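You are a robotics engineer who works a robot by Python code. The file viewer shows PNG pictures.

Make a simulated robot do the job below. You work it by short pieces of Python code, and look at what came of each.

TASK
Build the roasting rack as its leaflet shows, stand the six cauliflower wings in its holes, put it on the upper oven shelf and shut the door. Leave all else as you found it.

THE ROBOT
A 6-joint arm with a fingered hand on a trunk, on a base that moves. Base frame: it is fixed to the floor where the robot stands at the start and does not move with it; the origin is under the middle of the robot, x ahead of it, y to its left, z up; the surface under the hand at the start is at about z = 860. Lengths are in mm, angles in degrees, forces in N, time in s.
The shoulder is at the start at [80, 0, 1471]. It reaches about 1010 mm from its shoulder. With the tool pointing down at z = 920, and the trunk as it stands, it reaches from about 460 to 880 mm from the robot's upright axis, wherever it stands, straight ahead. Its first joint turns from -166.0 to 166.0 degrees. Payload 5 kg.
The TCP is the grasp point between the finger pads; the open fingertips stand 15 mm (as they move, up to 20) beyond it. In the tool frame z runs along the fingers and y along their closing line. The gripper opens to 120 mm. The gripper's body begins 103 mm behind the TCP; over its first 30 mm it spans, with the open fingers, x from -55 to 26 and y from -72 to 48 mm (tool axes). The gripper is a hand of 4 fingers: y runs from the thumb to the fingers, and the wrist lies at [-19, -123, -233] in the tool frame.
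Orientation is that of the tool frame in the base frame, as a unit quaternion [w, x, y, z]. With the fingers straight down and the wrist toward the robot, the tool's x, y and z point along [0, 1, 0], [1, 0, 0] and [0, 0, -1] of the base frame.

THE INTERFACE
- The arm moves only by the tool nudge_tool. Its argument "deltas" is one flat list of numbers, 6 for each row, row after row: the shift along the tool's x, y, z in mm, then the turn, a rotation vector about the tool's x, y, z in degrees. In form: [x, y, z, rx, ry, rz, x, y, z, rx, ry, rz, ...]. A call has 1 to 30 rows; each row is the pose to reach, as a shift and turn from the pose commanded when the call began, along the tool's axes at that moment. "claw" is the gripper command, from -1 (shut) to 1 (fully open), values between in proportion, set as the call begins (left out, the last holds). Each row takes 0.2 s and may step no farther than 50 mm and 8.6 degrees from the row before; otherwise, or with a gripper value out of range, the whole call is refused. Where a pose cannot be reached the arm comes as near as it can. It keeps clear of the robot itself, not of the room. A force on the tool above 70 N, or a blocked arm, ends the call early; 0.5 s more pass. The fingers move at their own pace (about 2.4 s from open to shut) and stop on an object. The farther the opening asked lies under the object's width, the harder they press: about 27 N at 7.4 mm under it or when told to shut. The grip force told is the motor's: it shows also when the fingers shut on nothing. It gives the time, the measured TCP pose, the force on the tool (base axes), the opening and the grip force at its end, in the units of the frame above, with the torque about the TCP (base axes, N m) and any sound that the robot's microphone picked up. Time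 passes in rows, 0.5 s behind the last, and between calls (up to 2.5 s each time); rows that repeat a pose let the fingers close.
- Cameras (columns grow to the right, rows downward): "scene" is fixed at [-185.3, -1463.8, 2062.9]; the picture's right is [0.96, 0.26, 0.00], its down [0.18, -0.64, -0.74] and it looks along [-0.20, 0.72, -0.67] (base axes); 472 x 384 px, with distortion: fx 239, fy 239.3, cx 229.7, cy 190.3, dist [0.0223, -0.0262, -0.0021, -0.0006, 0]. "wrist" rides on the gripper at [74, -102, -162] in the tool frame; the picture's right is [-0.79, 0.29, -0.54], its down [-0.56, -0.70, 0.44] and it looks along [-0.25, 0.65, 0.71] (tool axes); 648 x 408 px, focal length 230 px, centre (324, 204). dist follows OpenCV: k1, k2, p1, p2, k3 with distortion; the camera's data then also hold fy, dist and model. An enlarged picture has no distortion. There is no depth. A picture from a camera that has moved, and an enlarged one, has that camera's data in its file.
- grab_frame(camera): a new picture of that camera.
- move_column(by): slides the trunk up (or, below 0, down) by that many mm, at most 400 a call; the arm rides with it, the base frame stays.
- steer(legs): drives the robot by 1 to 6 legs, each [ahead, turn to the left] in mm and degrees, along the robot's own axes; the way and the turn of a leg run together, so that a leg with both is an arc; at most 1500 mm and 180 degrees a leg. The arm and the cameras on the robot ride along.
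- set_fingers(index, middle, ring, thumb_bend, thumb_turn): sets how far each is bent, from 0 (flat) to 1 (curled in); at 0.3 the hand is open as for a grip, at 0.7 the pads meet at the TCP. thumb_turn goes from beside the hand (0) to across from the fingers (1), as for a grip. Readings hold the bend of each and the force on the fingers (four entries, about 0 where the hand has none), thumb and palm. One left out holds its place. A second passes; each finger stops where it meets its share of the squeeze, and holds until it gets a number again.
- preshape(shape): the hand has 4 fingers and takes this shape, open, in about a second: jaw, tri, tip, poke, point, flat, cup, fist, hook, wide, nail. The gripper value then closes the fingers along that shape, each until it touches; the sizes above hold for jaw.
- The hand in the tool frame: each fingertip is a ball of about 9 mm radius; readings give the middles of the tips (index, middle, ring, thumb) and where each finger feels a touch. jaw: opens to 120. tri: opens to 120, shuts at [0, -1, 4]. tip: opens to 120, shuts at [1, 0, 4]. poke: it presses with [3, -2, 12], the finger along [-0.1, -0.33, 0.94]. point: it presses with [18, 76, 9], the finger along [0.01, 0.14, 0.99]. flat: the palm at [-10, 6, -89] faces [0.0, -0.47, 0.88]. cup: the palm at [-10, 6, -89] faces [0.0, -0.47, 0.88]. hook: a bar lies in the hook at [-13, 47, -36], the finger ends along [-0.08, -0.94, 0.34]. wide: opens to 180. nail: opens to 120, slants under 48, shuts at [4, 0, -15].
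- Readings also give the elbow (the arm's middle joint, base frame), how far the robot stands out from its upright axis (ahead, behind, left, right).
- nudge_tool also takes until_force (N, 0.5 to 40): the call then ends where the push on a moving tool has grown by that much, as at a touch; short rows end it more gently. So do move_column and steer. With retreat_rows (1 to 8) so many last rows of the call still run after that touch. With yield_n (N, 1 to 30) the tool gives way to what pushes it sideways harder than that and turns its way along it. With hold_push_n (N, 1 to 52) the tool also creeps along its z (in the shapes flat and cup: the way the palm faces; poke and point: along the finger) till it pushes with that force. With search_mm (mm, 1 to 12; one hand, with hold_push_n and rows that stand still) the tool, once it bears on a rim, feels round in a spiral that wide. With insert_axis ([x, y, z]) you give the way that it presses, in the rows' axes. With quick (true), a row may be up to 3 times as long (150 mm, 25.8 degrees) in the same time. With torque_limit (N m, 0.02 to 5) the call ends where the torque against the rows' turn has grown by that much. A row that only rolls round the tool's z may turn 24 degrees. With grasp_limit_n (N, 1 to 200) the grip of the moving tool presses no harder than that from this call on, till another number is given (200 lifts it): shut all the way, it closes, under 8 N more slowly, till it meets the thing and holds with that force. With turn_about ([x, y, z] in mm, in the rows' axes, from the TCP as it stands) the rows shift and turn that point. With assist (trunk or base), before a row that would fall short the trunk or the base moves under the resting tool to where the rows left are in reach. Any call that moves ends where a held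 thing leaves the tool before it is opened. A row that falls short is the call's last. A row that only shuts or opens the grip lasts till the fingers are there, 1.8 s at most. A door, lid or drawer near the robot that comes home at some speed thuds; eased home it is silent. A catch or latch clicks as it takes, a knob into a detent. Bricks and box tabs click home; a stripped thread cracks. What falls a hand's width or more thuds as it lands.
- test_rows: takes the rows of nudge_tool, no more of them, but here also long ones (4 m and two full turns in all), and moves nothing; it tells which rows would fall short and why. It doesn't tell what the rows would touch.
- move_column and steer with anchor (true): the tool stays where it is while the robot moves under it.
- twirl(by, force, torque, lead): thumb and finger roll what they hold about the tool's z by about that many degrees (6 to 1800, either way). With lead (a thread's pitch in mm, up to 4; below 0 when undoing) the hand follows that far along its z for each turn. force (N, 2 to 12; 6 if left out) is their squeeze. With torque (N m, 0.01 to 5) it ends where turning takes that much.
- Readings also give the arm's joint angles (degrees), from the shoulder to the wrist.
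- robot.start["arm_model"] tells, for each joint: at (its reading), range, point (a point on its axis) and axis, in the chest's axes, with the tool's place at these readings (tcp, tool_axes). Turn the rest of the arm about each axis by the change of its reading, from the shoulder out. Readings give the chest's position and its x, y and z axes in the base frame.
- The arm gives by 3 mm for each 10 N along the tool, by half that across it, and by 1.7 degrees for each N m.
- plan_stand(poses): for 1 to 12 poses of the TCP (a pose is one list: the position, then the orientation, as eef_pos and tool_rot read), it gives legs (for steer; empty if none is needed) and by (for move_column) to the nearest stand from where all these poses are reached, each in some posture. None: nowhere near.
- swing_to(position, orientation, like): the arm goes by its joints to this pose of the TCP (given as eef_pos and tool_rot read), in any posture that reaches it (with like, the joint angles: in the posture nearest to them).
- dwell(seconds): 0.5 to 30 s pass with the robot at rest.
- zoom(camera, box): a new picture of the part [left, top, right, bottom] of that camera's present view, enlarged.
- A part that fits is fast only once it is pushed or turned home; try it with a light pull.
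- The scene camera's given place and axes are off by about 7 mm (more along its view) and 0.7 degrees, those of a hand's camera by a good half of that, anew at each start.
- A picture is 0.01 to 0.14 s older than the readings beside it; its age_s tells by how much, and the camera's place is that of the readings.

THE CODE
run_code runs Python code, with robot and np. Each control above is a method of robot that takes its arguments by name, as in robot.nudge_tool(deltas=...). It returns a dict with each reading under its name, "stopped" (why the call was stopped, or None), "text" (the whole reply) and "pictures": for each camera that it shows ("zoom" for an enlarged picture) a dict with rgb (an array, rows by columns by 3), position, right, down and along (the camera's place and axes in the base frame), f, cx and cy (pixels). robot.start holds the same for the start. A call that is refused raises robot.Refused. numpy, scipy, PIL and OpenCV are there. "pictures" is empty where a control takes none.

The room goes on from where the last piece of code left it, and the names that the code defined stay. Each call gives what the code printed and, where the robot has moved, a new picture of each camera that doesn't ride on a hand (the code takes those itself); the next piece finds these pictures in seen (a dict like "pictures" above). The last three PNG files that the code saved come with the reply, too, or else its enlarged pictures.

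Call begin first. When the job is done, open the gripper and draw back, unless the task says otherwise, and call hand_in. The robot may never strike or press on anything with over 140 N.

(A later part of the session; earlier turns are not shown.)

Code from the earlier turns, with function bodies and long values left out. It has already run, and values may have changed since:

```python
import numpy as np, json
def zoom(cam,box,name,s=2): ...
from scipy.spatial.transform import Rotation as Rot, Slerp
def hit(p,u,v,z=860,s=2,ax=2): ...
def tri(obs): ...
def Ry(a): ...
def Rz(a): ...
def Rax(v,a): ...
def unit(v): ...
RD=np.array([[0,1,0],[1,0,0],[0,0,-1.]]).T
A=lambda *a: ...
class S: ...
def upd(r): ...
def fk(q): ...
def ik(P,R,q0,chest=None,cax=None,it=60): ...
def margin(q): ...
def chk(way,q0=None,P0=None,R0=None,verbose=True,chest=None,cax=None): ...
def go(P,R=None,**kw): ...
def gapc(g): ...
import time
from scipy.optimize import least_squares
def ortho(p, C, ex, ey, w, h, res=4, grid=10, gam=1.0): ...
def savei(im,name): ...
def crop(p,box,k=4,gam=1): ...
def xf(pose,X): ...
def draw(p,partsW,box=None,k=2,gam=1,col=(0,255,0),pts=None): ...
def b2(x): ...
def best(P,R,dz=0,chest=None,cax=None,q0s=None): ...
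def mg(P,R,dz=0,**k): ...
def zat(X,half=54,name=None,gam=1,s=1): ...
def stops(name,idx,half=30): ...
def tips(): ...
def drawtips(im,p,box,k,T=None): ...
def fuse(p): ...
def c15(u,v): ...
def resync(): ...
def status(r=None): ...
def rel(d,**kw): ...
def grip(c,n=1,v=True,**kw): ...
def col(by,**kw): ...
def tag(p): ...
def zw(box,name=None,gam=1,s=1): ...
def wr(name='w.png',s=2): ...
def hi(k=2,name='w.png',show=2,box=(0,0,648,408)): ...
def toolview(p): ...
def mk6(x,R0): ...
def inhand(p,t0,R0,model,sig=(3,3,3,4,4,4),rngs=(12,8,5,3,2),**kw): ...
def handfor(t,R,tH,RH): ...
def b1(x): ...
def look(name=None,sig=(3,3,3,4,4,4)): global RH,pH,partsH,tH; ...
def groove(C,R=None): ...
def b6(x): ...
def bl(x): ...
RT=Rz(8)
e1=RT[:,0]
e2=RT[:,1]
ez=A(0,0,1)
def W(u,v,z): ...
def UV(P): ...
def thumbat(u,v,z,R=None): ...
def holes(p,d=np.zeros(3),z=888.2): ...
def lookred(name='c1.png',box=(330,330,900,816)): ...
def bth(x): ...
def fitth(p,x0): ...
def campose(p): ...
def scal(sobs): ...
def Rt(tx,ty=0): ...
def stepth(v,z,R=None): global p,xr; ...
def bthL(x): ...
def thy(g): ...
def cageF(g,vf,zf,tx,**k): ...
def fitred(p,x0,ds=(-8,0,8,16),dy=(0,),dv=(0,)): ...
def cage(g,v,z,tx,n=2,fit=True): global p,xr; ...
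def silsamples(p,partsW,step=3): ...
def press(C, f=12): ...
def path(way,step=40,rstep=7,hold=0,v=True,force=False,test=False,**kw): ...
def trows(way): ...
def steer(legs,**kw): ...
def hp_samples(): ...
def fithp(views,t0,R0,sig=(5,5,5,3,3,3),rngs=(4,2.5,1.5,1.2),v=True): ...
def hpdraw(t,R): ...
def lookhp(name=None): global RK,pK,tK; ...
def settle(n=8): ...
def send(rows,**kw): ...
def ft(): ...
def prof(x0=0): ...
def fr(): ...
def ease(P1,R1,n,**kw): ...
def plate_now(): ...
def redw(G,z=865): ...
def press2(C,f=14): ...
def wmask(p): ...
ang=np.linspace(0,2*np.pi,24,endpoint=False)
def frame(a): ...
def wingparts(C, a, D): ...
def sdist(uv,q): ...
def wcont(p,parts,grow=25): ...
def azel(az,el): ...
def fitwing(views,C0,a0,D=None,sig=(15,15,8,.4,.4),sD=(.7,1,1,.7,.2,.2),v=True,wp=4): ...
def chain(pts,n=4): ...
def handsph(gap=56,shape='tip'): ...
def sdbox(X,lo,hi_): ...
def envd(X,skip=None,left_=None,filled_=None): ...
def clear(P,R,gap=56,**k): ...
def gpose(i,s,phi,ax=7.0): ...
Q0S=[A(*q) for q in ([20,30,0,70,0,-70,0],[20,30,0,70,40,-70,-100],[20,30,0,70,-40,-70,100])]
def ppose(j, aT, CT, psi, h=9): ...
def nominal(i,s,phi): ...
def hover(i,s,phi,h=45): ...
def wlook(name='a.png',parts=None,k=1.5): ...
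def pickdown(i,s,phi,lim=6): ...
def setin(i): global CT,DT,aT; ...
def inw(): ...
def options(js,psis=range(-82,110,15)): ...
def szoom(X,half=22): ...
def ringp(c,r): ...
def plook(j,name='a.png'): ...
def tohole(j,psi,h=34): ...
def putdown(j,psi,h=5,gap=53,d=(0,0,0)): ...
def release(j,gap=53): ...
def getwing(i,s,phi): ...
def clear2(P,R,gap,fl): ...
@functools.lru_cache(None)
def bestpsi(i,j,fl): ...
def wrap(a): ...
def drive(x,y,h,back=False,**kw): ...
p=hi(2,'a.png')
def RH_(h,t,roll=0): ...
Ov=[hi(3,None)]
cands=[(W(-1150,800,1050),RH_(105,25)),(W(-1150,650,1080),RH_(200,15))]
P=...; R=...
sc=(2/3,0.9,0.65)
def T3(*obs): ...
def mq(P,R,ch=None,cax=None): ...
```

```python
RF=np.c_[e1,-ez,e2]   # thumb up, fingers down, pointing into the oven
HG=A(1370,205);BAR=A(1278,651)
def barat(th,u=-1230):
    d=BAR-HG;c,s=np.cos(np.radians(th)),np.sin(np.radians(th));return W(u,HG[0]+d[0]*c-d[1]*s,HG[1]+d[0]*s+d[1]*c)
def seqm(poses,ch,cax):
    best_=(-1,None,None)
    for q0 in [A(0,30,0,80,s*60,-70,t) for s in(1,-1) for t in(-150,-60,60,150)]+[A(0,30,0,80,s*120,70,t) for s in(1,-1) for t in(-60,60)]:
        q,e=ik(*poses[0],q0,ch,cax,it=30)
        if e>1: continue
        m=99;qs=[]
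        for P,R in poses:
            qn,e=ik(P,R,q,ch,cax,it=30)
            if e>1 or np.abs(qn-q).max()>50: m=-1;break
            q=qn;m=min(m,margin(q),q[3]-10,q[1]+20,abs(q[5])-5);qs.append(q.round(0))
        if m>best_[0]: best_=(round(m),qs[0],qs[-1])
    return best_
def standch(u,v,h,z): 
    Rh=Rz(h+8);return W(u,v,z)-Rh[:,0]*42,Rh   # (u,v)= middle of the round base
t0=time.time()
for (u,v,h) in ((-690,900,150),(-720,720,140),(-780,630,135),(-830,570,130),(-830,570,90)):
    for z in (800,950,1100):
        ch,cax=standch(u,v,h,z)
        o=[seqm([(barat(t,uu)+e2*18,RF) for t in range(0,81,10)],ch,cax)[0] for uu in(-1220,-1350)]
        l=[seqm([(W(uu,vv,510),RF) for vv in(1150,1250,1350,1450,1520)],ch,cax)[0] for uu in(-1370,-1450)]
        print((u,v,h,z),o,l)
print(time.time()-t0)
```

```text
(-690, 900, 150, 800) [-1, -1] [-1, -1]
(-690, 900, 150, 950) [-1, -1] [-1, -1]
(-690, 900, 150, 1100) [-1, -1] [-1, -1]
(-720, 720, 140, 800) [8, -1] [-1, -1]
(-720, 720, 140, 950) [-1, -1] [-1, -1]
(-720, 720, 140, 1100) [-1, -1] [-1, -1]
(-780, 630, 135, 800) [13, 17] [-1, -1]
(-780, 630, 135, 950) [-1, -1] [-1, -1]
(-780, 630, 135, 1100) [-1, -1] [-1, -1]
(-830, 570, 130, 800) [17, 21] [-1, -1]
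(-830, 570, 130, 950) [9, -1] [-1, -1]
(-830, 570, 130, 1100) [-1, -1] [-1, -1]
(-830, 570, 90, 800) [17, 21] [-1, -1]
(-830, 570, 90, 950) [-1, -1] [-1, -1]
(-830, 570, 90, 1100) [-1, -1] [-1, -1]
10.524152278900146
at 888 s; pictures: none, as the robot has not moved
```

```python
for (u,v,h) in ((-690,1000,180),(-690,900,170),(-690,800,150),(-720,720,140)):
    for z in (750,850,950,1050):
        ch,cax=standch(u,v,h,z)
        l=[seqm([(W(-1335,1420,510)-(Rz(yw)@e2)*d,Rz(yw)@RF) for d in(-20,50,150,250)],ch,cax) for yw in(0,12,25)]
        print((u,v,h,z),[x[0] for x in l],l[1][1:])
for z in (730,800,870):
    ch,cax=standch(-815,585,132,z);print(z,[seqm([(barat(t,uu)+e2*18,RF) for t in range(0,81,10)],ch,cax) for uu in(-1220,-1300)])
```

```text
(-690, 1000, 180, 750) [3, 4, 7] (array([ 20.,  44.,   0.,  79., 137.,  88.,  46.]), array([ -6.,  33.,   0., 100., 122., 111.,  51.]))
(-690, 1000, 180, 850) [10, 12, 18] (array([ 20.,  39.,   0.,  71., 136.,  79.,  55.]), array([ -6.,  26.,   0.,  93., 125., 103.,  63.]))
(-690, 1000, 180, 950) [19, 21, 27] (array([ 20.,  37.,   0.,  57., 133.,  68.,  66.]), array([ -6.,  22.,   0.,  82., 127.,  94.,  75.]))
(-690, 1000, 180, 1050) [-1, 16, 26] (array([ 20.,  44.,   0.,  26., 122.,  53.,  88.]), array([ -6.,  22.,   0.,  65., 127.,  84.,  89.]))
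(-690, 900, 170, 750) [9, 10, 13] (array([ 17.,  49.,   0.,  67., 141.,  80.,  45.]), array([ -6.,  33.,   0., 100., 128., 105.,  46.]))
(-690, 900, 170, 850) [16, 19, 25] (array([ 17.,  45.,   0.,  58., 139.,  69.,  53.]), array([ -6.,  26.,   0.,  93., 129.,  96.,  57.]))
(-690, 900, 170, 950) [-1, 29, 28] (array([  17.,   46.,    0.,   40.,  -47.,  -57., -113.]), array([  -6.,   22.,    0.,   82.,  -50.,  -86., -111.]))
(-690, 900, 170, 1050) [-1, -1, 14] (None, None)
(-690, 800, 150, 750) [7, 17, 18] (array([   4.,   59.,    0.,   48.,  -37.,  -68., -134.]), array([ -17.,   35.,    0.,   96.,  -47.,  -98., -137.]))
(-690, 800, 150, 850) [-1, 24, 25] (array([  4.,  57.,   0.,  34., 138.,  56.,  57.]), array([-17.,  28.,   0.,  90., 134.,  89.,  53.]))
(-690, 800, 150, 950) [-1, -1, 19] (None, None)
(-690, 800, 150, 1050) [-1, -1, -1] (None, None)
(-720, 720, 140, 750) [-1, 21, 14] (array([  -0.,   65.,    0.,   34.,  -35.,  -59., -134.]), array([ -18.,   34.,    0.,   97.,  -42.,  -94., -141.]))
(-720, 720, 140, 850) [-1, -1, 19] (None, None)
(-720, 720, 140, 950) [-1, -1, -1] (None, None)
(-720, 720, 140, 1050) [-1, -1, -1] (None, None)
730 [(9, array([   0.,   56.,    0.,   85.,  -32.,  -95., -155.]), array([ -36.,    4.,    0.,   91.,  -52.,  -83., -101.])), (12, array([ -5.,  62.,   0.,  70., 144.,  90.,  33.]), array([-38.,  16.,   0.,  75., 128.,  82.,  83.]))]
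800 [(16, array([   0.,   49.,    0.,   86.,  -32.,  -90., -152.]), array([-36.,   5.,   0.,  77., -54., -76., -91.])), (18, array([ -5.,  56.,   0.,  70., 144.,  85.,  36.]), array([-38.,  18.,   0.,  60., 125.,  75.,  94.]))]
870 [(23, array([   0.,   43.,    0.,   84.,  -32.,  -83., -148.]), array([-36.,  10.,   0.,  59., -57., -68., -79.])), (23, array([  -5.,   51.,    0.,   68.,  -36.,  -79., -139.]), array([-38.,  26.,   0.,  33., -61., -65., -69.]))]
at 888 s; pictures: none, as the robot has not moved
```

```python
def bUV(): return np.r_[UV(A(S.base[0],S.base[1],0))[:2],wrap(S.base[2]-8)].round(1)
def inrobot(x,y,z): return A(S.base[0],S.base[1],0)+Rz(S.base[2])@A(x,y,0)+A(0,0,z)
go(inrobot(520,0,1080),Rz(S.base[2])@RD,test=True)
T_=W(-284,542,0);r=drive(T_[0],T_[1],188,back=True);print(bUV())
T_=W(-777,542,0);r=drive(T_[0],T_[1],140);print(bUV())
z=zoom('scene',(130,100,290,230),'a.png',2)
```

```text
t 890.5 P [-1033.3   879.2  1080.8] err [-0.56 -0.25  0.8 ] [-0.06  0.1   0.27] F [0.6 0.  1.3] T [0.01, -0.01, 0.0] gap 60.4 grip 0.2 q [  4.   0.   0. 133.   3. -96.  -3.] stop None {}
[[   0.     0.4]
 [-256.7    0. ]
 [   0.    37.2]]
t 894.8 P [-872.2  426.4 1079.3] err [0. 0. 0.] [0. 0. 0.] F [-0.1  0.3  0.2] T [0.0, -0.04, -0.04] gap 60.4 grip 0.1 q [  4.   0.   0. 133.   2. -96.  -3.] stop None {}
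base [-358.5  498.7 -171.9] chest [-361.4  498.3 1518.3] [599.0, 296.0, 338.0, 338.0]
[-285.6  543.7 -179.9]
[[491.4   0. ]
 [  0.  -48.2]]
t 900.5 P [-1236.9   767.7  1078. ] err [0. 0. 0.] [0. 0. 0.] F [0.  0.  0.1] T [-0.01, 0.02, 0.0] gap 60.4 grip 0.0 q [  4.   0.   0. 132.   2. -96.  -3.] stop None {}
base [-841.2  427.8  139.5] chest [-844.1  429.9 1517.4] [599.0, 296.0, 338.0, 338.0]
[-773.5  540.7  131.5]
at 901 s; pictures: scene, a.png
```

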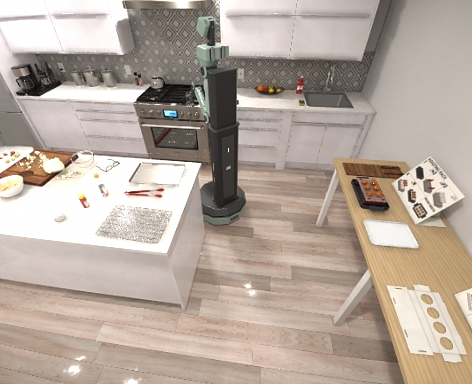

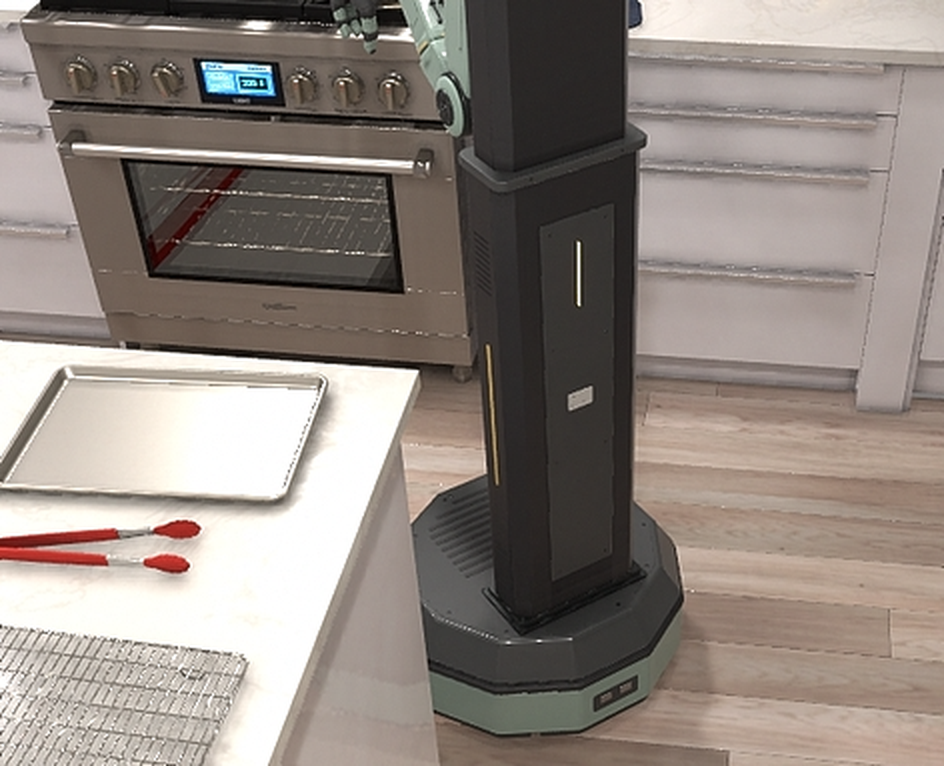

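```python
r=col(-400)
P=W(-1130,900,690);R=Rz(215)@RD;print(chk([(P,R)]));go(P,R,test=True)
p=hi(2,'a.png')
savei(np.hstack([ortho(p,W(-1000,800,z),e1,e2,600,600,res=1,grid=50) for z in (60,200)]),'b.png')
```

```text
t 905.8 P [-1236.5   769.1   678.9] err [0. 0. 0.] [0. 0. 0.] F [-0.2  0.   0. ] T [-0.02, -0.04, 0.03] gap 60.4 grip 0.1 q [  4.  -0.   0. 132.   3. -95.  -3.] stop None {}
chk err 36.2 margin 0 jump 7 [  13.02   14.02    0.    116.09   44.1  -115.    -62.2 ]
(36.16047701724625, 0.0, np.float64(6.579465880475933), array([  13.02,   14.02,    0.  ,  116.09,   44.1 , -115.  ,  -62.2 ]))
Traceback (most recent call last):
  File "code163", line 2, in <module>
    P=W(-1130,900,690);R=Rz(215)@RD;print(chk([(P,R)]));go(P,R,test=True)
                                                        ~~^^^^^^^^^^^^^^^
  File "code4", line 93, in go
    def go(P,R=None,**kw): return path([(P,R)],**kw)
                                  ~~~~^^^^^^^^^^^^^^
  File "code84", line 4, in path
    if w[0]>8 and not force: raise Exception('unreachable %s'%(w,))
                             ^^^^^^^^^^^^^^^^^^^^^^^^^^^^^^^^^^^^^^
Exception: unreachable (36.16047701724625, 0.0, np.float64(6.579465880475933), array([  13.02,   14.02,    0.  ,  116.09,   44.1 , -115.  ,  -62.2 ]))
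at 906 s; pictures: scene
```

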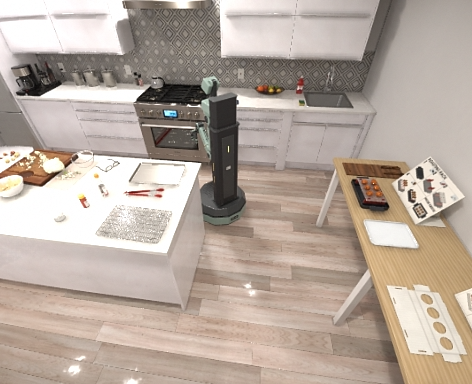

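```python
P=W(-1120,900,560);R=Rz(190)@RD;print(chk([(P,R)]));go(P,R,test=True)
p=hi(2,'a.png')
savei(np.hstack([ortho(p,W(-1000,800,z),e1,e2,600,600,res=1,grid=50) for z in (60,200)]),'b.png')
```

```text
chk err 0.0 margin 17 jump 7 [ 13.58  -1.2    0.   111.34  32.79 -91.63 -57.67]
(0.006432271105910627, 16.58647389908083, np.float64(7.022691800783026), array([ 13.58,  -1.2 ,   0.  , 111.34,  32.79, -91.63, -57.67]))
t 907.8 P [-1233.5   734.5   560.6] err [ 0.86 -0.87  0.6 ] [-0.09  0.07 -0.02] F [0.3 0.9 0.3] T [-0.04, -0.09, 0.0] gap 60.4 grip 0.0 q [ 14.  -1.   0. 112.  33. -92. -58.] stop None {}
at 908 s; pictures: scene, a.png, b.png
```

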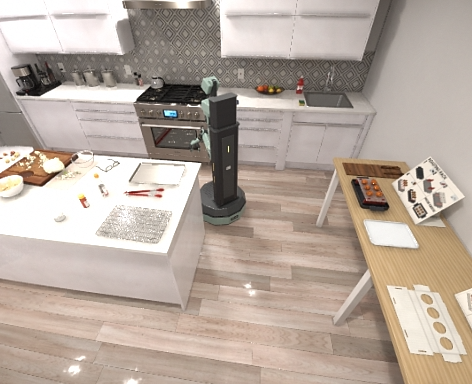

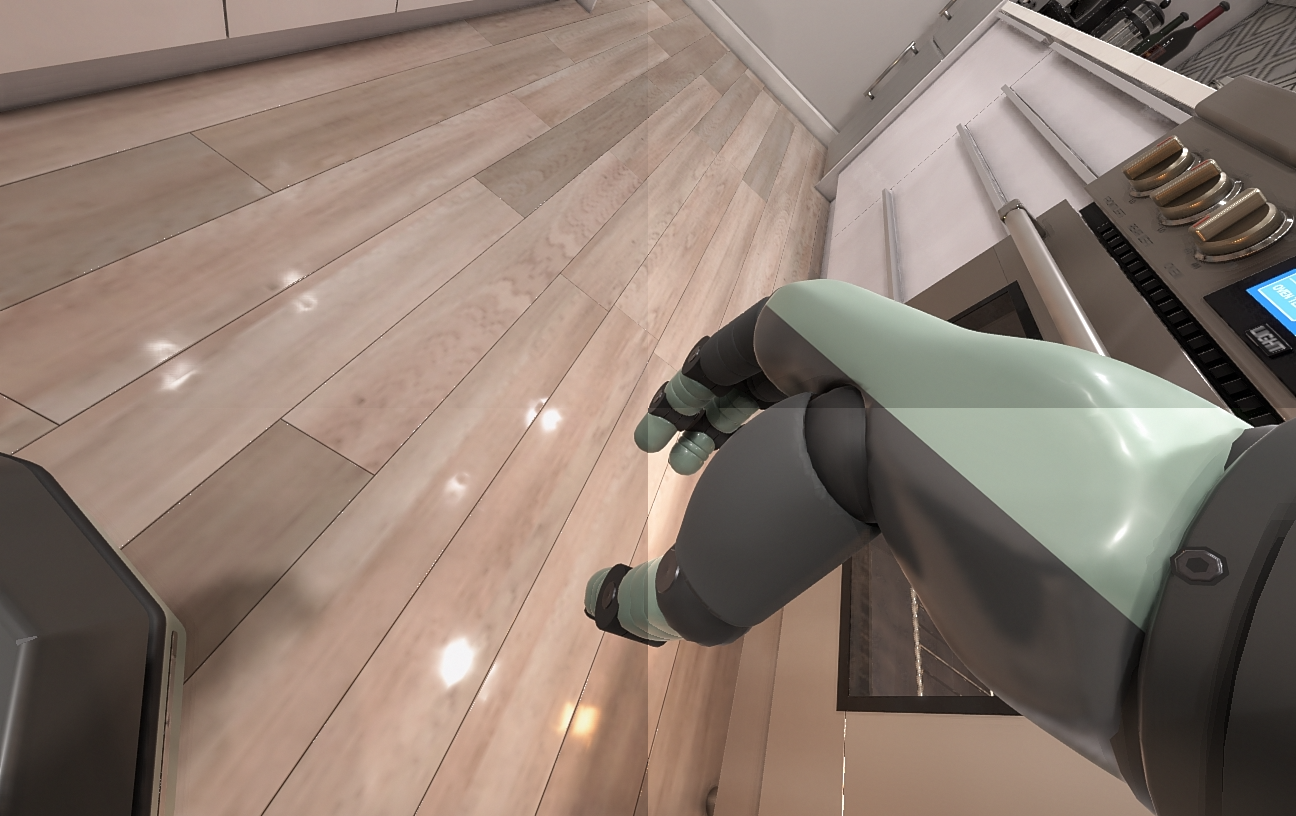

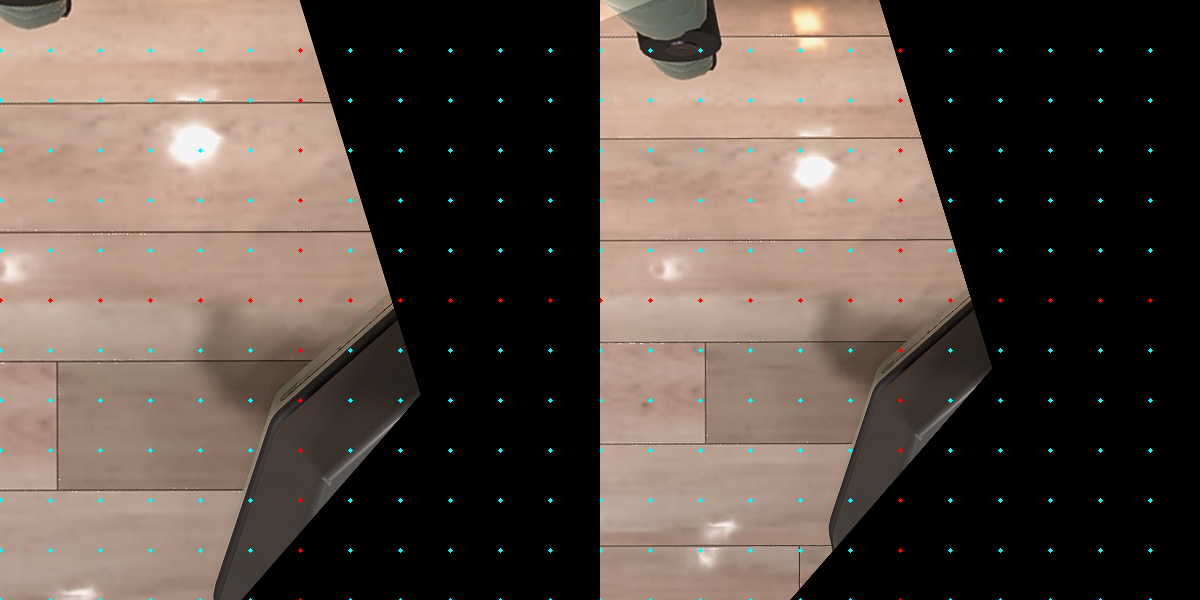

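```python
for nm,way in dict(a=[(W(-1200,980,680),Rz(140)@RD)],).items(): print(chk(way))
print(np.degrees(Rot.from_matrix(S.Rc.T@RF).magnitude()))
R1=Rz(98)@Ry(-60)@RD   # y up-forward
for mid in (Rz(140)@RD,Rz(230)@RD,None):
    way=([(W(-1200,950,600),mid)] if mid is not None else [])+[(W(-1250,1080,720),RF)]
    print(chk(way))
```

```text
chk err 0.0 margin 23 jump 8 [ -1.2   11.3    0.   117.83  -0.4  -92.14   0.51]
(0.006364073744801023, 22.861544884196277, np.float64(7.564687442328967), array([ -1.2 ,  11.3 ,   0.  , 117.83,  -0.4 , -92.14,   0.51]))
118.88400942734414
chk err 0.0 margin 19 jump 8 [ -19.6    19.86    0.     92.34  -44.83  -82.5  -125.2 ]
(0.0069850291646169115, 19.40624107756112, np.float64(8.060441893849712), array([ -19.6 ,   19.86,    0.  ,   92.34,  -44.83,  -82.5 , -125.2 ]))
chk err 0.0 margin 3 jump 6 [ -19.6    19.86    0.     92.34  -44.83  -82.5  -125.2 ]
(0.005065238434485945, 2.859311926944926, np.float64(6.170233413694298), array([ -19.6 ,   19.86,    0.  ,   92.34,  -44.83,  -82.5 , -125.2 ]))
chk err 0.0 margin 12 jump 5 [ -19.6    19.86    0.     92.34  -44.83  -82.5  -125.2 ]
(0.004069305899261065, 11.70795810960827, np.float64(5.13688795824635), array([ -19.6 ,   19.86,    0.  ,   92.34,  -44.83,  -82.5 , -125.2 ]))
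at 908 s; pictures: none, as the robot has not moved
```

```python
path([(W(-1200,950,600),Rz(140)@RD),(W(-1250,1080,720),RF)],test=True)
r=col(-240);print(S.chest)
grip(gapc(64),2,v=False)
go(W(-1250,1190,651),RF,test=True);go(W(-1250,1190,651),RF,v=False)
Ov.append(hi(3,None));p=Ov[-1]
bar=[np.vstack([W(u,1278+14.5*np.cos(a),651+14.5*np.sin(a)) for a in ang for u in (u0,u0+10)]) for u0 in(-1400,-1300,-1200)]
savei(draw(p,bar,(0,0,1500,1224),0.85),'a.png')
```

```text
t 914.3 P [-1387.7   896.1   721.2] err [0.44 0.58 1.2 ] [ 0.26 -0.23 -0.3 ] F [ 0.   0.4 -0.3] T [-0.02, 0.0, -0.01] gap 60.4 grip 0.1 q [ -20.   20.    0.   92.  -45.  -83. -125.] stop None {}
t 917.8 P [-1387.9   895.7   482.4] err [0.44 0.58 1.2 ] [ 0.26 -0.23 -0.3 ] F [ 0.2 -0.3 -0.8] T [-0.01, 0.0, 0.01] gap 60.4 grip 0.0 q [ -20.   20.    0.   92.  -45.  -83. -125.] stop None {}
[-844.1  429.3  878.8]
t 920.0 P [-1403.1  1002.2   653. ] err [ 0.35 -2.25  2.  ] [-0.06 -0.33  0.27] F [-0.1  0.1 -0.3] T [0.0, 0.02, 0.01] gap 63.1 grip 0.1 q [ -10.   38.    0.   93.  -38.  -91. -144.] stop None {}
at 921 s; pictures: scene, a.png
```

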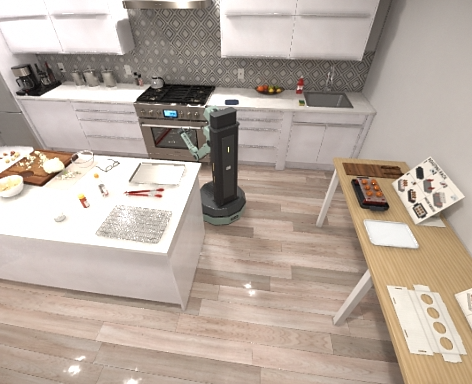

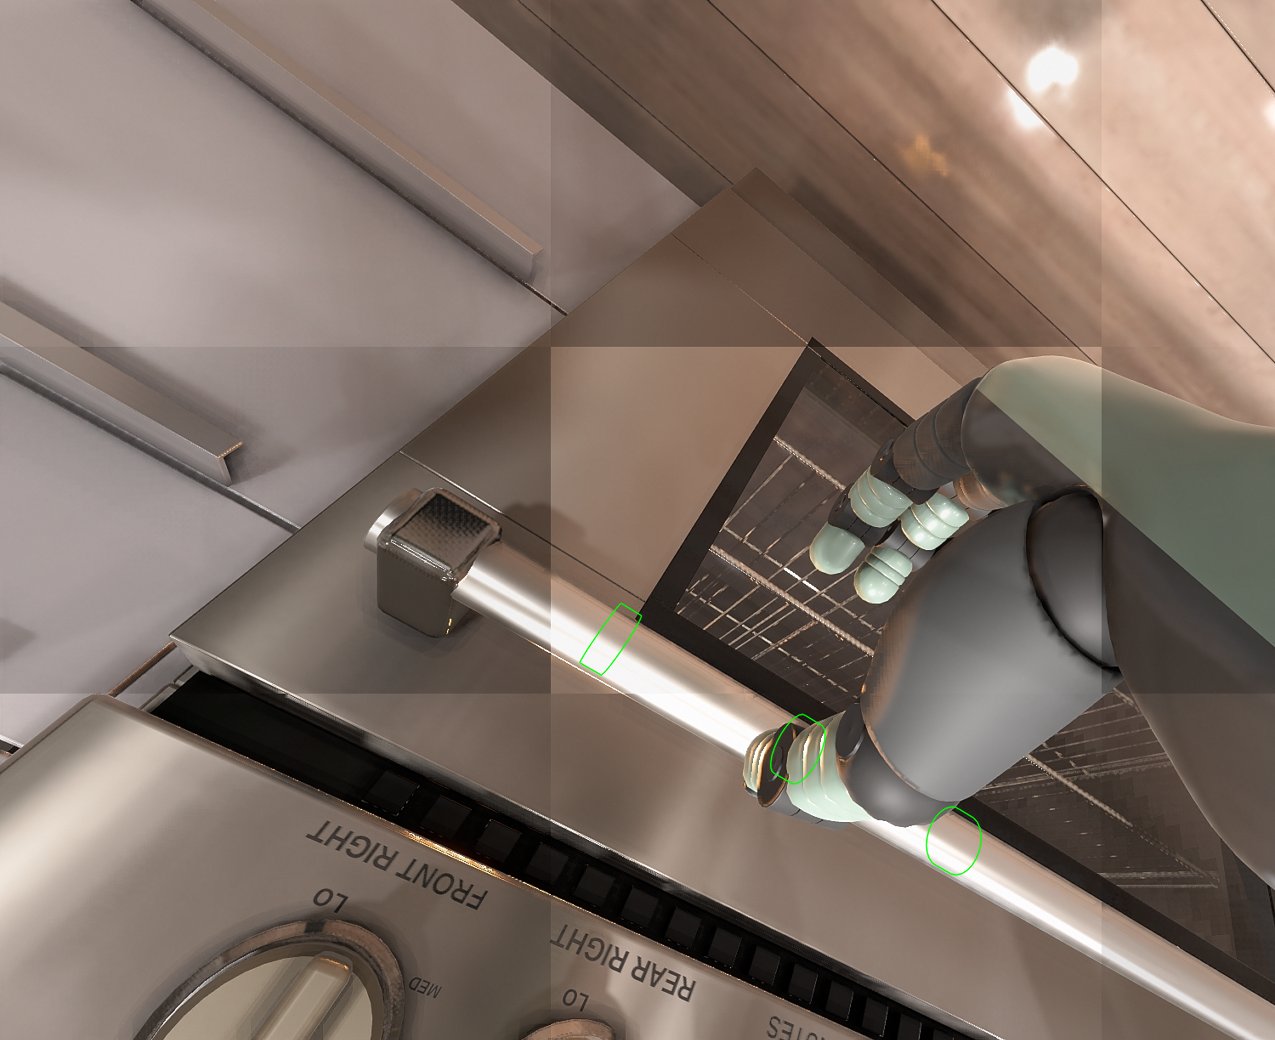

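```python
S.F0=np.array(robot.dwell(seconds=0.5)['mean force'])
go(W(-1250,1255,652),RF,step=15,v=False);S.learn=False
r=go(W(-1250,1290,652),RF,step=5,until_force=4)
grip(gapc(5),10,v=False,grasp_limit_n=15);fr();print(UV(S.P))
p=hi(2,'a.png',box=(162,150,486,354))
```

```text
t 924.6 P [-1418.7  1102.8   651.8] err [-1.33 -0.68 -0.2 ] [ 0.17 -0.07  0.19] F [ 0.3  1.2 -1. ] T [-0.04, 0.01, 0.0] gap 63.1 grip 0.0 q [  -3.   47.    0.   75.  -34.  -80. -143.] stop None {}
928.0 gap 12.4 grip 15.0 [5.0, 0.2, 2.7, 0.0, 12.4, 0.0] F [-1.11, 2.79, 3.68] T [-0.04, -0.05, -0.06]
  tips [[8.2, 10.5, 3.4], [-14.4, 10.9, 2.6], [-35.5, 11.8, 0.5], [-0.7, -13.7, 3.7]] 
  touch [[7.5, 11.6, -7.7], None, [-36.4, 8.6, -6.2], [0.1, -11.9, -10.3]]
[-1250.18  1292.57   655.4 ]
at 928 s; pictures: scene, a.png
```

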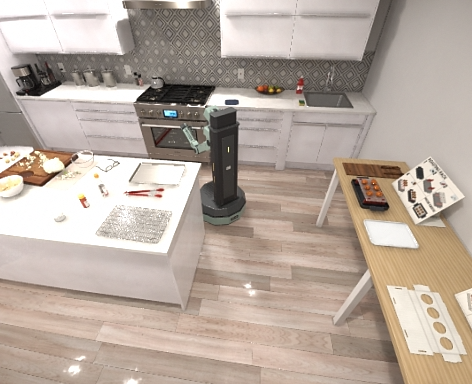

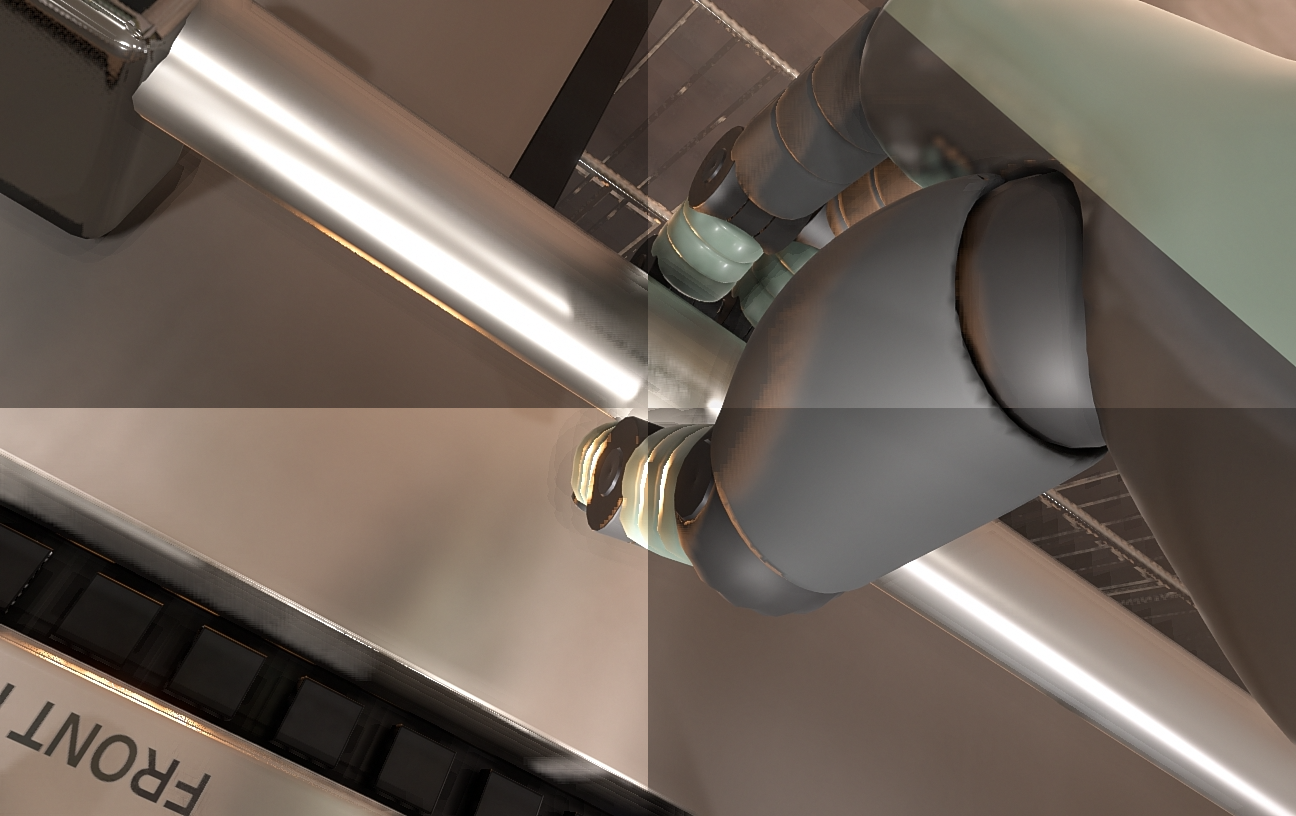

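```python
bT=A(0,-0.5,-16);DH=[];HG=A(1360,205);UB=-1250
def barnow(): return UV(S.P+S.R@bT)[1:]
def logd():
    F=np.array(S.r.get('mean force',S.r['ft_force']))@RT;B=barnow();n=unit(B-HG);Fr=F[1:]@n
    DH.append(B+n*Fr*0.15);return B,n,F,Fr
def fitH():
    global HG,RHO
    D=np.array(DH);s=least_squares(lambda x:np.r_[(np.linalg.norm(D-x[:2],axis=1)-x[2])/1.2,(x[0]-1360)/20,(x[1]-205)/20],[HG[0],HG[1],460]);HG=s.x[:2];RHO=s.x[2]
def dang(B=None):
    B=barnow() if B is None else B;a=lambda d:np.degrees(np.arctan2(-d[0],d[1]));return a(B-HG)-a(DH[0]-HG)
def dstep(dth,R=None,n=4,lim=35):
    R=S.Rc if R is None else R
    B=UV(S.Pc+S.Rc@bT)[1:];d=B-HG;r0=np.linalg.norm(d);a0=np.arctan2(-d[0],d[1]);rows=[]
    rv=Rot.from_matrix(S.Rc.T@R).as_rotvec()
    for k in range(1,n+1):
        a=a0+np.radians(dth)*k/n;rr=r0+(RHO-r0)*k/n;Rk=S.Rc@Rot.from_rotvec(rv*k/n).as_matrix()
        rows.append((W(UB,HG[0]-rr*np.sin(a),HG[1]+rr*np.cos(a))-Rk@bT,Rk))
    rows+=[rows[-1]]*2
    r=send(rows,until_force=lim)
    B,nn,F,Fr=logd();fitH();t=A(-nn[1],nn[0])
    print('ang %.1f B'%dang(),B.round(1),'Fr %.1f Ft %.1f Fu %.1f'%(Fr,F[1:]@t,F[0]),'gap',r['finger_gap'],'H',HG.round(0),round(RHO),r['stopped'],[l for l in r['text'].split('\n') if 'sound' in l or 'reach' in l])
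    return r
resync();logd();fitH()
for dth in (1.5,1.5,3,3,3):
    r=dstep(dth,RF)
    if r['stopped'] or r['finger_gap']>24 or r['finger_gap']<6: break
fr();z=zoom('scene',(120,90,230,180),'a.png',2)
```

```text
ang 1.0 B [1268.4  654.3] Fr 3.4 Ft -16.0 Fu -2.6 gap 12.1 H [1360.  205.] 459 None []
ang 2.6 B [1255.9  652.4] Fr 3.6 Ft -14.6 Fu -3.2 gap 12.1 H [1355.  204.] 459 None []
ang 5.9 B [1230.2  645.8] Fr 4.0 Ft -8.0 Fu -2.2 gap 12.7 H [1352.  203.] 459 None []
ang 9.0 B [1206.8  638.4] Fr 3.2 Ft -4.5 Fu -0.2 gap 11.3 H [1354.  204.] 459 None []
ang 12.0 B [1184.1  629.7] Fr 2.4 Ft -4.4 Fu -0.2 gap 10.3 H [1355.  205.] 459 None []
935.7 gap 10.3 grip 15.6 [6.4, 0.1, 2.4, 0.0, 10.7, 0.0] F [-0.63, 3.15, 3.83] T [0.02, 0.03, -0.07]
  tips [[7.7, 9.4, 2.2], [-14.8, 10.1, 2.4], [-36.3, 9.9, -0.2], [0.6, -11.7, 3.3]] 
  touch [[8.8, 14.3, -14.4], None, [-35.8, 10.3, -8.9], [0.9, -11.8, -12.9]]
at 936 s; pictures: scene, a.png
```

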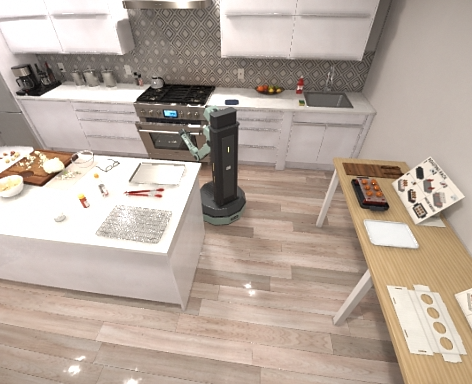

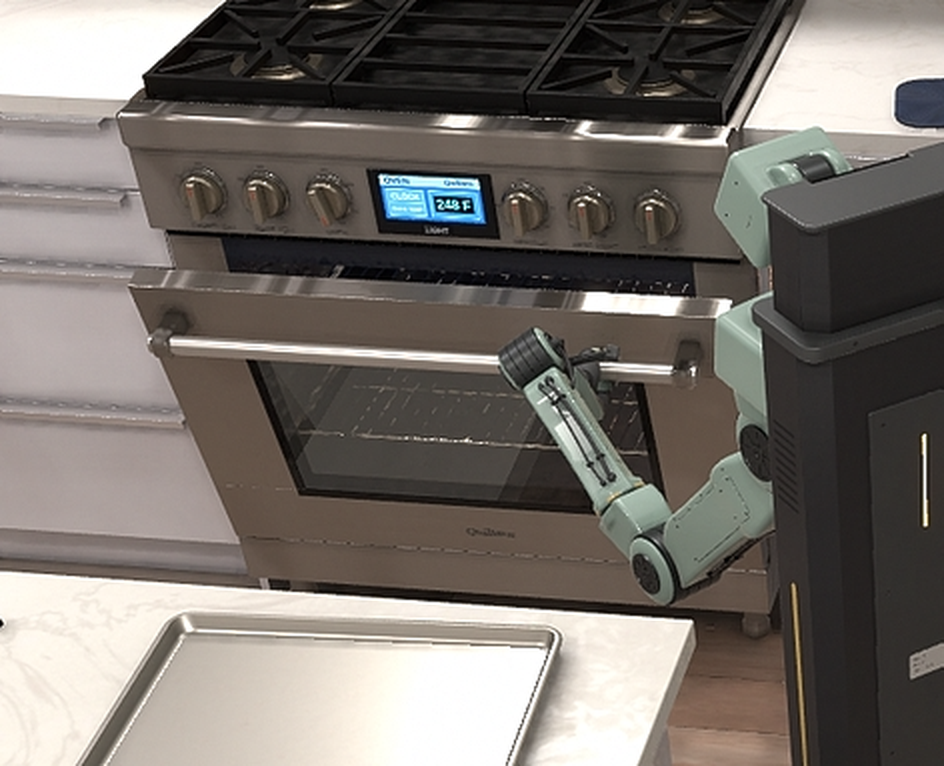

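```python
def armpts(q):
    p,r,pts,axs=fk(q);return S.chest+pts@S.cax.T
def doord(Xs,th):
    U=Xs@RT;d=U[:,1:]-HG;c,s=np.cos(np.radians(th)),np.sin(np.radians(th));L=np.c_[U[:,0],HG[0]+d[:,0]*c+d[:,1]*s,HG[1]-d[:,0]*s+d[:,1]*c]
    return sdbox(L,(-1975,1335,190),(-1063,1385,712))
def barat(th):
    d=DH[0]-HG;c,s=np.cos(np.radians(th)),np.sin(np.radians(th));return W(UB,HG[0]+d[0]*c-d[1]*s,HG[1]+d[0]*s+d[1]*c)
q=S.q.copy();hs=handsph(12)
for th in range(15,95,8):
    P=barat(th)-RF@bT;q,e=ik(P,RF,q);ap=armpts(q);seg=np.array(chain([ap[2],ap[3],ap[4]],6))
    print(th,UV(P).round(0),round(e),q.round(0),'elbow',UV(ap[2]).round(0),'arm clr',(doord(seg,th).min()-65).round(0),'hand',(doord(P+hs[:,:3]@RF.T,th)-hs[:,3]).min().round(0))
print(trows([(barat(th)-RF@bT,RF) for th in range(20,86,8)]))
while dang()<44:
    r=dstep(4,RF)
    if r['stopped'] or r['finger_gap']>24 or r['finger_gap']<5: break
fr();z=zoom('scene',(120,90,230,180),'a.png',2)
```

```text
15 [-1250.  1178.   620.] 0 [ -11.   35.    0.   92.  -39.  -89. -141.] elbow [-1038.   765.   567.] arm clr 199.0 hand 23.0
23 [-1250.  1122.   589.] 0 [ -15.   29.    0.   98.  -42.  -91. -138.] elbow [-1021.   728.   541.] arm clr 189.0 hand 22.0
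31 [-1250.  1071.   551.] 0 [ -20.   23.    0.  100.  -45.  -91. -133.] elbow [-1000.   694.   519.] arm clr 178.0 hand 21.0
39 [-1250.  1026.   506.] 0 [ -25.   18.    0.  100.  -47.  -90. -126.] elbow [-977.  667.  503.] arm clr 166.0 hand 22.0
47 [-1250.   987.   455.] 0 [ -30.   14.    0.   97.  -49.  -88. -118.] elbow [-956.  646.  493.] arm clr 155.0 hand 22.0
55 [-1250.   956.   399.] 0 [ -33.   11.    0.   91.  -51.  -86. -109.] elbow [-941.  633.  487.] arm clr 144.0 hand 24.0
63 [-1250.   933.   339.] 0 [ -36.   10.    0.   82.  -52.  -82. -100.] elbow [-936.  626.  485.] arm clr 134.0 hand 26.0
71 [-1250.   919.   277.] 0 [-38.  11.   0.  70. -54. -77. -90.] elbow [-944.  624.  487.] arm clr 125.0 hand 23.0
79 [-1250.   913.   213.] 0 [-39.  15.   0.  53. -57. -70. -78.] elbow [-972.  628.  497.] arm clr 116.0 hand 15.0
87 [-1250.   916.   149.] 3 [-38.  27.   0.  21. -66. -59. -58.] elbow [-1044.   642.   533.] arm clr 103.0 hand 8.0
(True, 'every row is in reach')
ang 16.3 B [1153.7  615.5] Fr 2.2 Ft -4.4 Fu 0.3 gap 9.2 H [1357.  206.] 457 None []
ang 20.2 B [1126.1  600.8] Fr 2.5 Ft -4.8 Fu 2.8 gap 9.4 H [1357.  207.] 457 None []
ang 24.1 B [1098.7  584.5] Fr 1.3 Ft -4.9 Fu 0.9 gap 9.3 H [1357.  205.] 459 None []
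ang 28.3 B [1072.4  565.1] Fr -2.0 Ft -3.8 Fu 3.8 gap 9.4 H [1357.  206.] 458 None []
ang 32.8 B [1049.   543.4] Fr -2.9 Ft -4.0 Fu 2.3 gap 9.2 H [1355.  213.] 451 None []
ang 37.0 B [1026.1  521.3] Fr -3.2 Ft -4.3 Fu 2.6 gap 7.9 H [1354.  215.] 449 None []
ang 40.9 B [1005.3  497.8] Fr -2.6 Ft -3.9 Fu 1.4 gap 7.8 H [1354.  214.] 449 None []
ang 45.0 B [987.3 473. ] Fr -0.5 Ft -3.3 Fu 0.3 gap 7.8 H [1354.  216.] 448 None []
951.0 gap 7.8 grip 10.0 [5.8, 0.1, 0.5, 0.0, 6.9, 0.0] F [-0.06, 2.36, 2.38] T [0.0, 0.02, 0.06]
  tips [[7.5, 7.9, 3.3], [-14.8, 9.0, 3.3], [-36.5, 7.8, -0.8], [0.0, -10.5, 1.8]] 
  touch [[8.7, 14.4, -16.3], None, [-35.7, 10.1, -12.4], [0.6, -12.4, -22.3]]
at 951 s; pictures: scene, a.png
```

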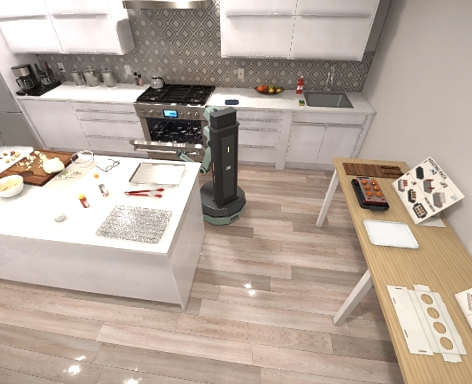

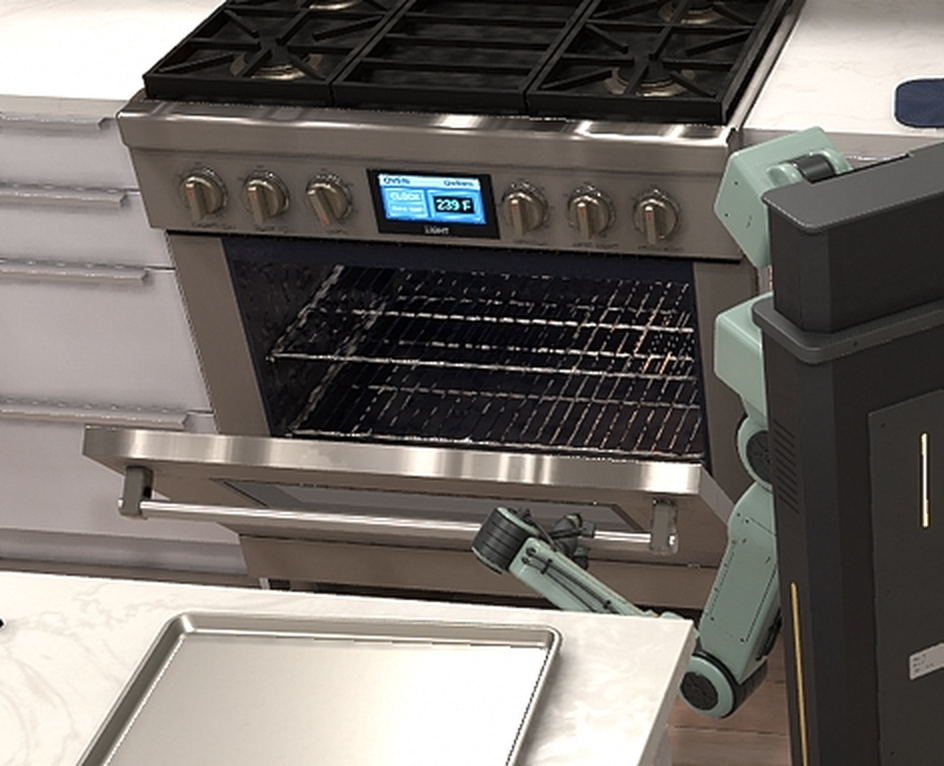

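```python
def RFp(p): return Rax(e1,p)@RF if True else None
print(RFp(10)[:,2]@RT)
q=S.q.copy()
for th,pt in ((55,4),(65,9),(74,14)):
    R=RFp(pt);P=barat(th)-R@bT;q,e=ik(P,R,q);h2=handsph(44)
    print(th,round(e),q.round(0),(doord(P+h2[:,:3]@R.T,th)-h2[:,3]).min().round(0),ik(P-R[:,2]*70,R,q)[1].round(0),ik(P-R[:,2]*70,R,q)[0].round(0))
print(trows([(barat(th)-RFp(pt)@bT,RFp(pt)) for th,pt in ((55,4),(65,9),(74,14))]+[(barat(74)-RFp(14)@bT-RFp(14)[:,2]*70,RFp(14))]))
```

```text
[-0.    0.98  0.17]
Traceback (most recent call last):
  File "code170", line 6, in <module>
    print(th,round(e),q.round(0),(doord(P+h2[:,:3]@R.T,th)-h2[:,3]).min().round(0),ik(P-R[:,2]*70,R,q)[1].round(0),ik(P-R[:,2]*70,R,q)[0].round(0))
                                                                                   ^^^^^^^^^^^^^^^^^^^^^^^^^^^^
AttributeError: 'float' object has no attribute 'round'
at 951 s; pictures: none, as the robot has not moved
```

```python
for pts_ in (((55,0),(65,0),(73,0)),((55,3),(65,6),(73,8)),((55,4),(65,9),(73,14))):
    q=S.q.copy()
    for th,pt in pts_:
        R=RFp(pt);P=barat(th)-R@bT;q,e=ik(P,R,q);h2=handsph(44);q2,e2_=ik(P-R[:,2]*70,R,q)
        print(th,pt,round(e),q.round(0),(doord(P+h2[:,:3]@R.T,th)-h2[:,3]).min().round(0),round(e2_),q2.round(0))
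    print(trows([(barat(th)-RFp(pt)@bT,RFp(pt)) for th,pt in pts_]+[(P-R[:,2]*70,R)]))
```

```text
55 0 0 [ -32.   12.    0.   92.  -50.  -85. -110.] 11.0 0 [ -41.    9.    0.   94.  -52.  -92. -106.]
65 0 0 [-35.  10.   0.  81. -52. -80. -99.] 12.0 0 [-44.   9.   0.  83. -53. -88. -94.]
73 0 0 [-37.  12.   0.  68. -54. -75. -89.] 12.0 0 [-46.  10.   0.  70. -54. -82. -84.]
(True, 'every row is in reach')
55 3 0 [ -33.   11.    0.   90.  -53.  -84. -108.] 10.0 0 [ -42.    9.    0.   92.  -55.  -91. -103.]
65 6 0 [-37.  10.   0.  77. -59. -79. -94.] 11.0 0 [-46.   9.   0.  77. -59. -86. -88.]
73 8 0 [-39.  13.   0.  61. -64. -74. -80.] 12.0 0 [-48.  13.   0.  60. -62. -81. -75.]
(True, 'every row is in reach')
55 4 0 [ -33.   11.    0.   90.  -55.  -83. -107.] 10.0 0 [ -42.    9.    0.   91.  -56.  -90. -102.]
65 9 0 [-38.  11.   0.  74. -62. -78. -91.] 11.0 0 [-46.  10.   0.  74. -62. -85. -85.]
73 14 0 [-40.  15.   0.  54. -71. -74. -73.] 11.0 0 [-49.  16.   0.  49. -69. -81. -67.]
(True, 'every row is in reach')
at 951 s; pictures: scene
```

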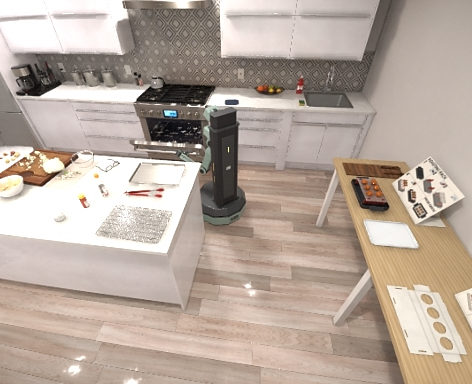

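```python
while dang()<73:
    r=dstep(min(4,75.2-dang()),RFp(min(5,(dang()-41)/5)))
    if r['stopped'] or r['finger_gap']>24: break
fr()
if not r['stopped']:
    grip(gapc(25),4,v=False);fr();grip(gapc(40),4,v=False);upd(robot.dwell(seconds=1.5));fr()
print(UV(S.P));p=hi(2,'a.png')
```

```text
ang 49.1 B [969.5 445.6] Fr 0.1 Ft -3.5 Fu 1.7 gap 7.9 H [1354.  215.] 448 None []
ang 52.0 B [952.5 421. ] Fr -0.5 Ft -3.5 Fu 2.2 gap 7.3 H [1358.  208.] 456 None []
ang 56.1 B [939.7 391.1] Fr -2.3 Ft -2.6 Fu 1.3 gap 7.4 H [1357.  208.] 456 None []
ang 60.1 B [926.3 360.7] Fr -4.4 Ft -3.9 Fu 1.6 gap 7.5 H [1359.  207.] 458 None []
ang 63.7 B [917.4 332.3] Fr -5.3 Ft -2.5 Fu 1.0 gap 7.5 H [1359.  206.] 458 None []
ang 67.7 B [908.6 299.9] Fr -5.6 Ft -2.7 Fu 0.7 gap 7.5 H [1360.  205.] 460 None []
ang 71.3 B [902.5 269.1] Fr -6.1 Ft -3.1 Fu 0.9 gap 7.2 H [1361.  204.] 461 None []
ang 74.7 B [898.2 238.9] Fr -4.9 Ft -2.9 Fu -0.1 gap 6.4 H [1362.  202.] 463 None []
967.0 gap 6.4 grip 6.3 [4.4, 0.0, 2.1, 0.0, 6.6, 0.1] F [-0.77, 5.02, 2.56] T [0.0, 0.03, -0.04]
  tips [[8.2, 10.5, 3.8], [-14.3, 9.7, 3.0], [-35.2, 10.2, -0.7], [1.1, -14.2, 3.4]] 
  touch [[8.5, 12.1, -14.9], None, [-36.0, 9.8, -8.7], [0.4, -12.1, -14.7]]
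969.8 gap 26.1 grip 0.0 [0.1, 0.0, 0.0, 0.0, 0.0, 0.1] F [-0.18, 0.21, 0.44] T [-0.01, 0.02, -0.01]
  tips [[8.2, 20.8, 3.9], [-14.2, 20.9, 4.5], [-34.8, 21.7, -0.2], [-0.2, -22.5, 2.7]] 
  touch None
972.7 gap 40.7 grip 0.0 [0.0, 0.1, 0.0, 0.1, 0.0, 0.1] F [-0.11, -0.07, -0.13] T [-0.02, 0.01, 0.01]
  tips [[7.6, 29.6, 4.0], [-14.5, 29.1, 3.8], [-36.5, 28.6, 0.0], [-0.2, -29.7, 3.2]] 
  touch None
[-1251.7    916.02   239.6 ]
at 973 s; pictures: scene, a.png
```

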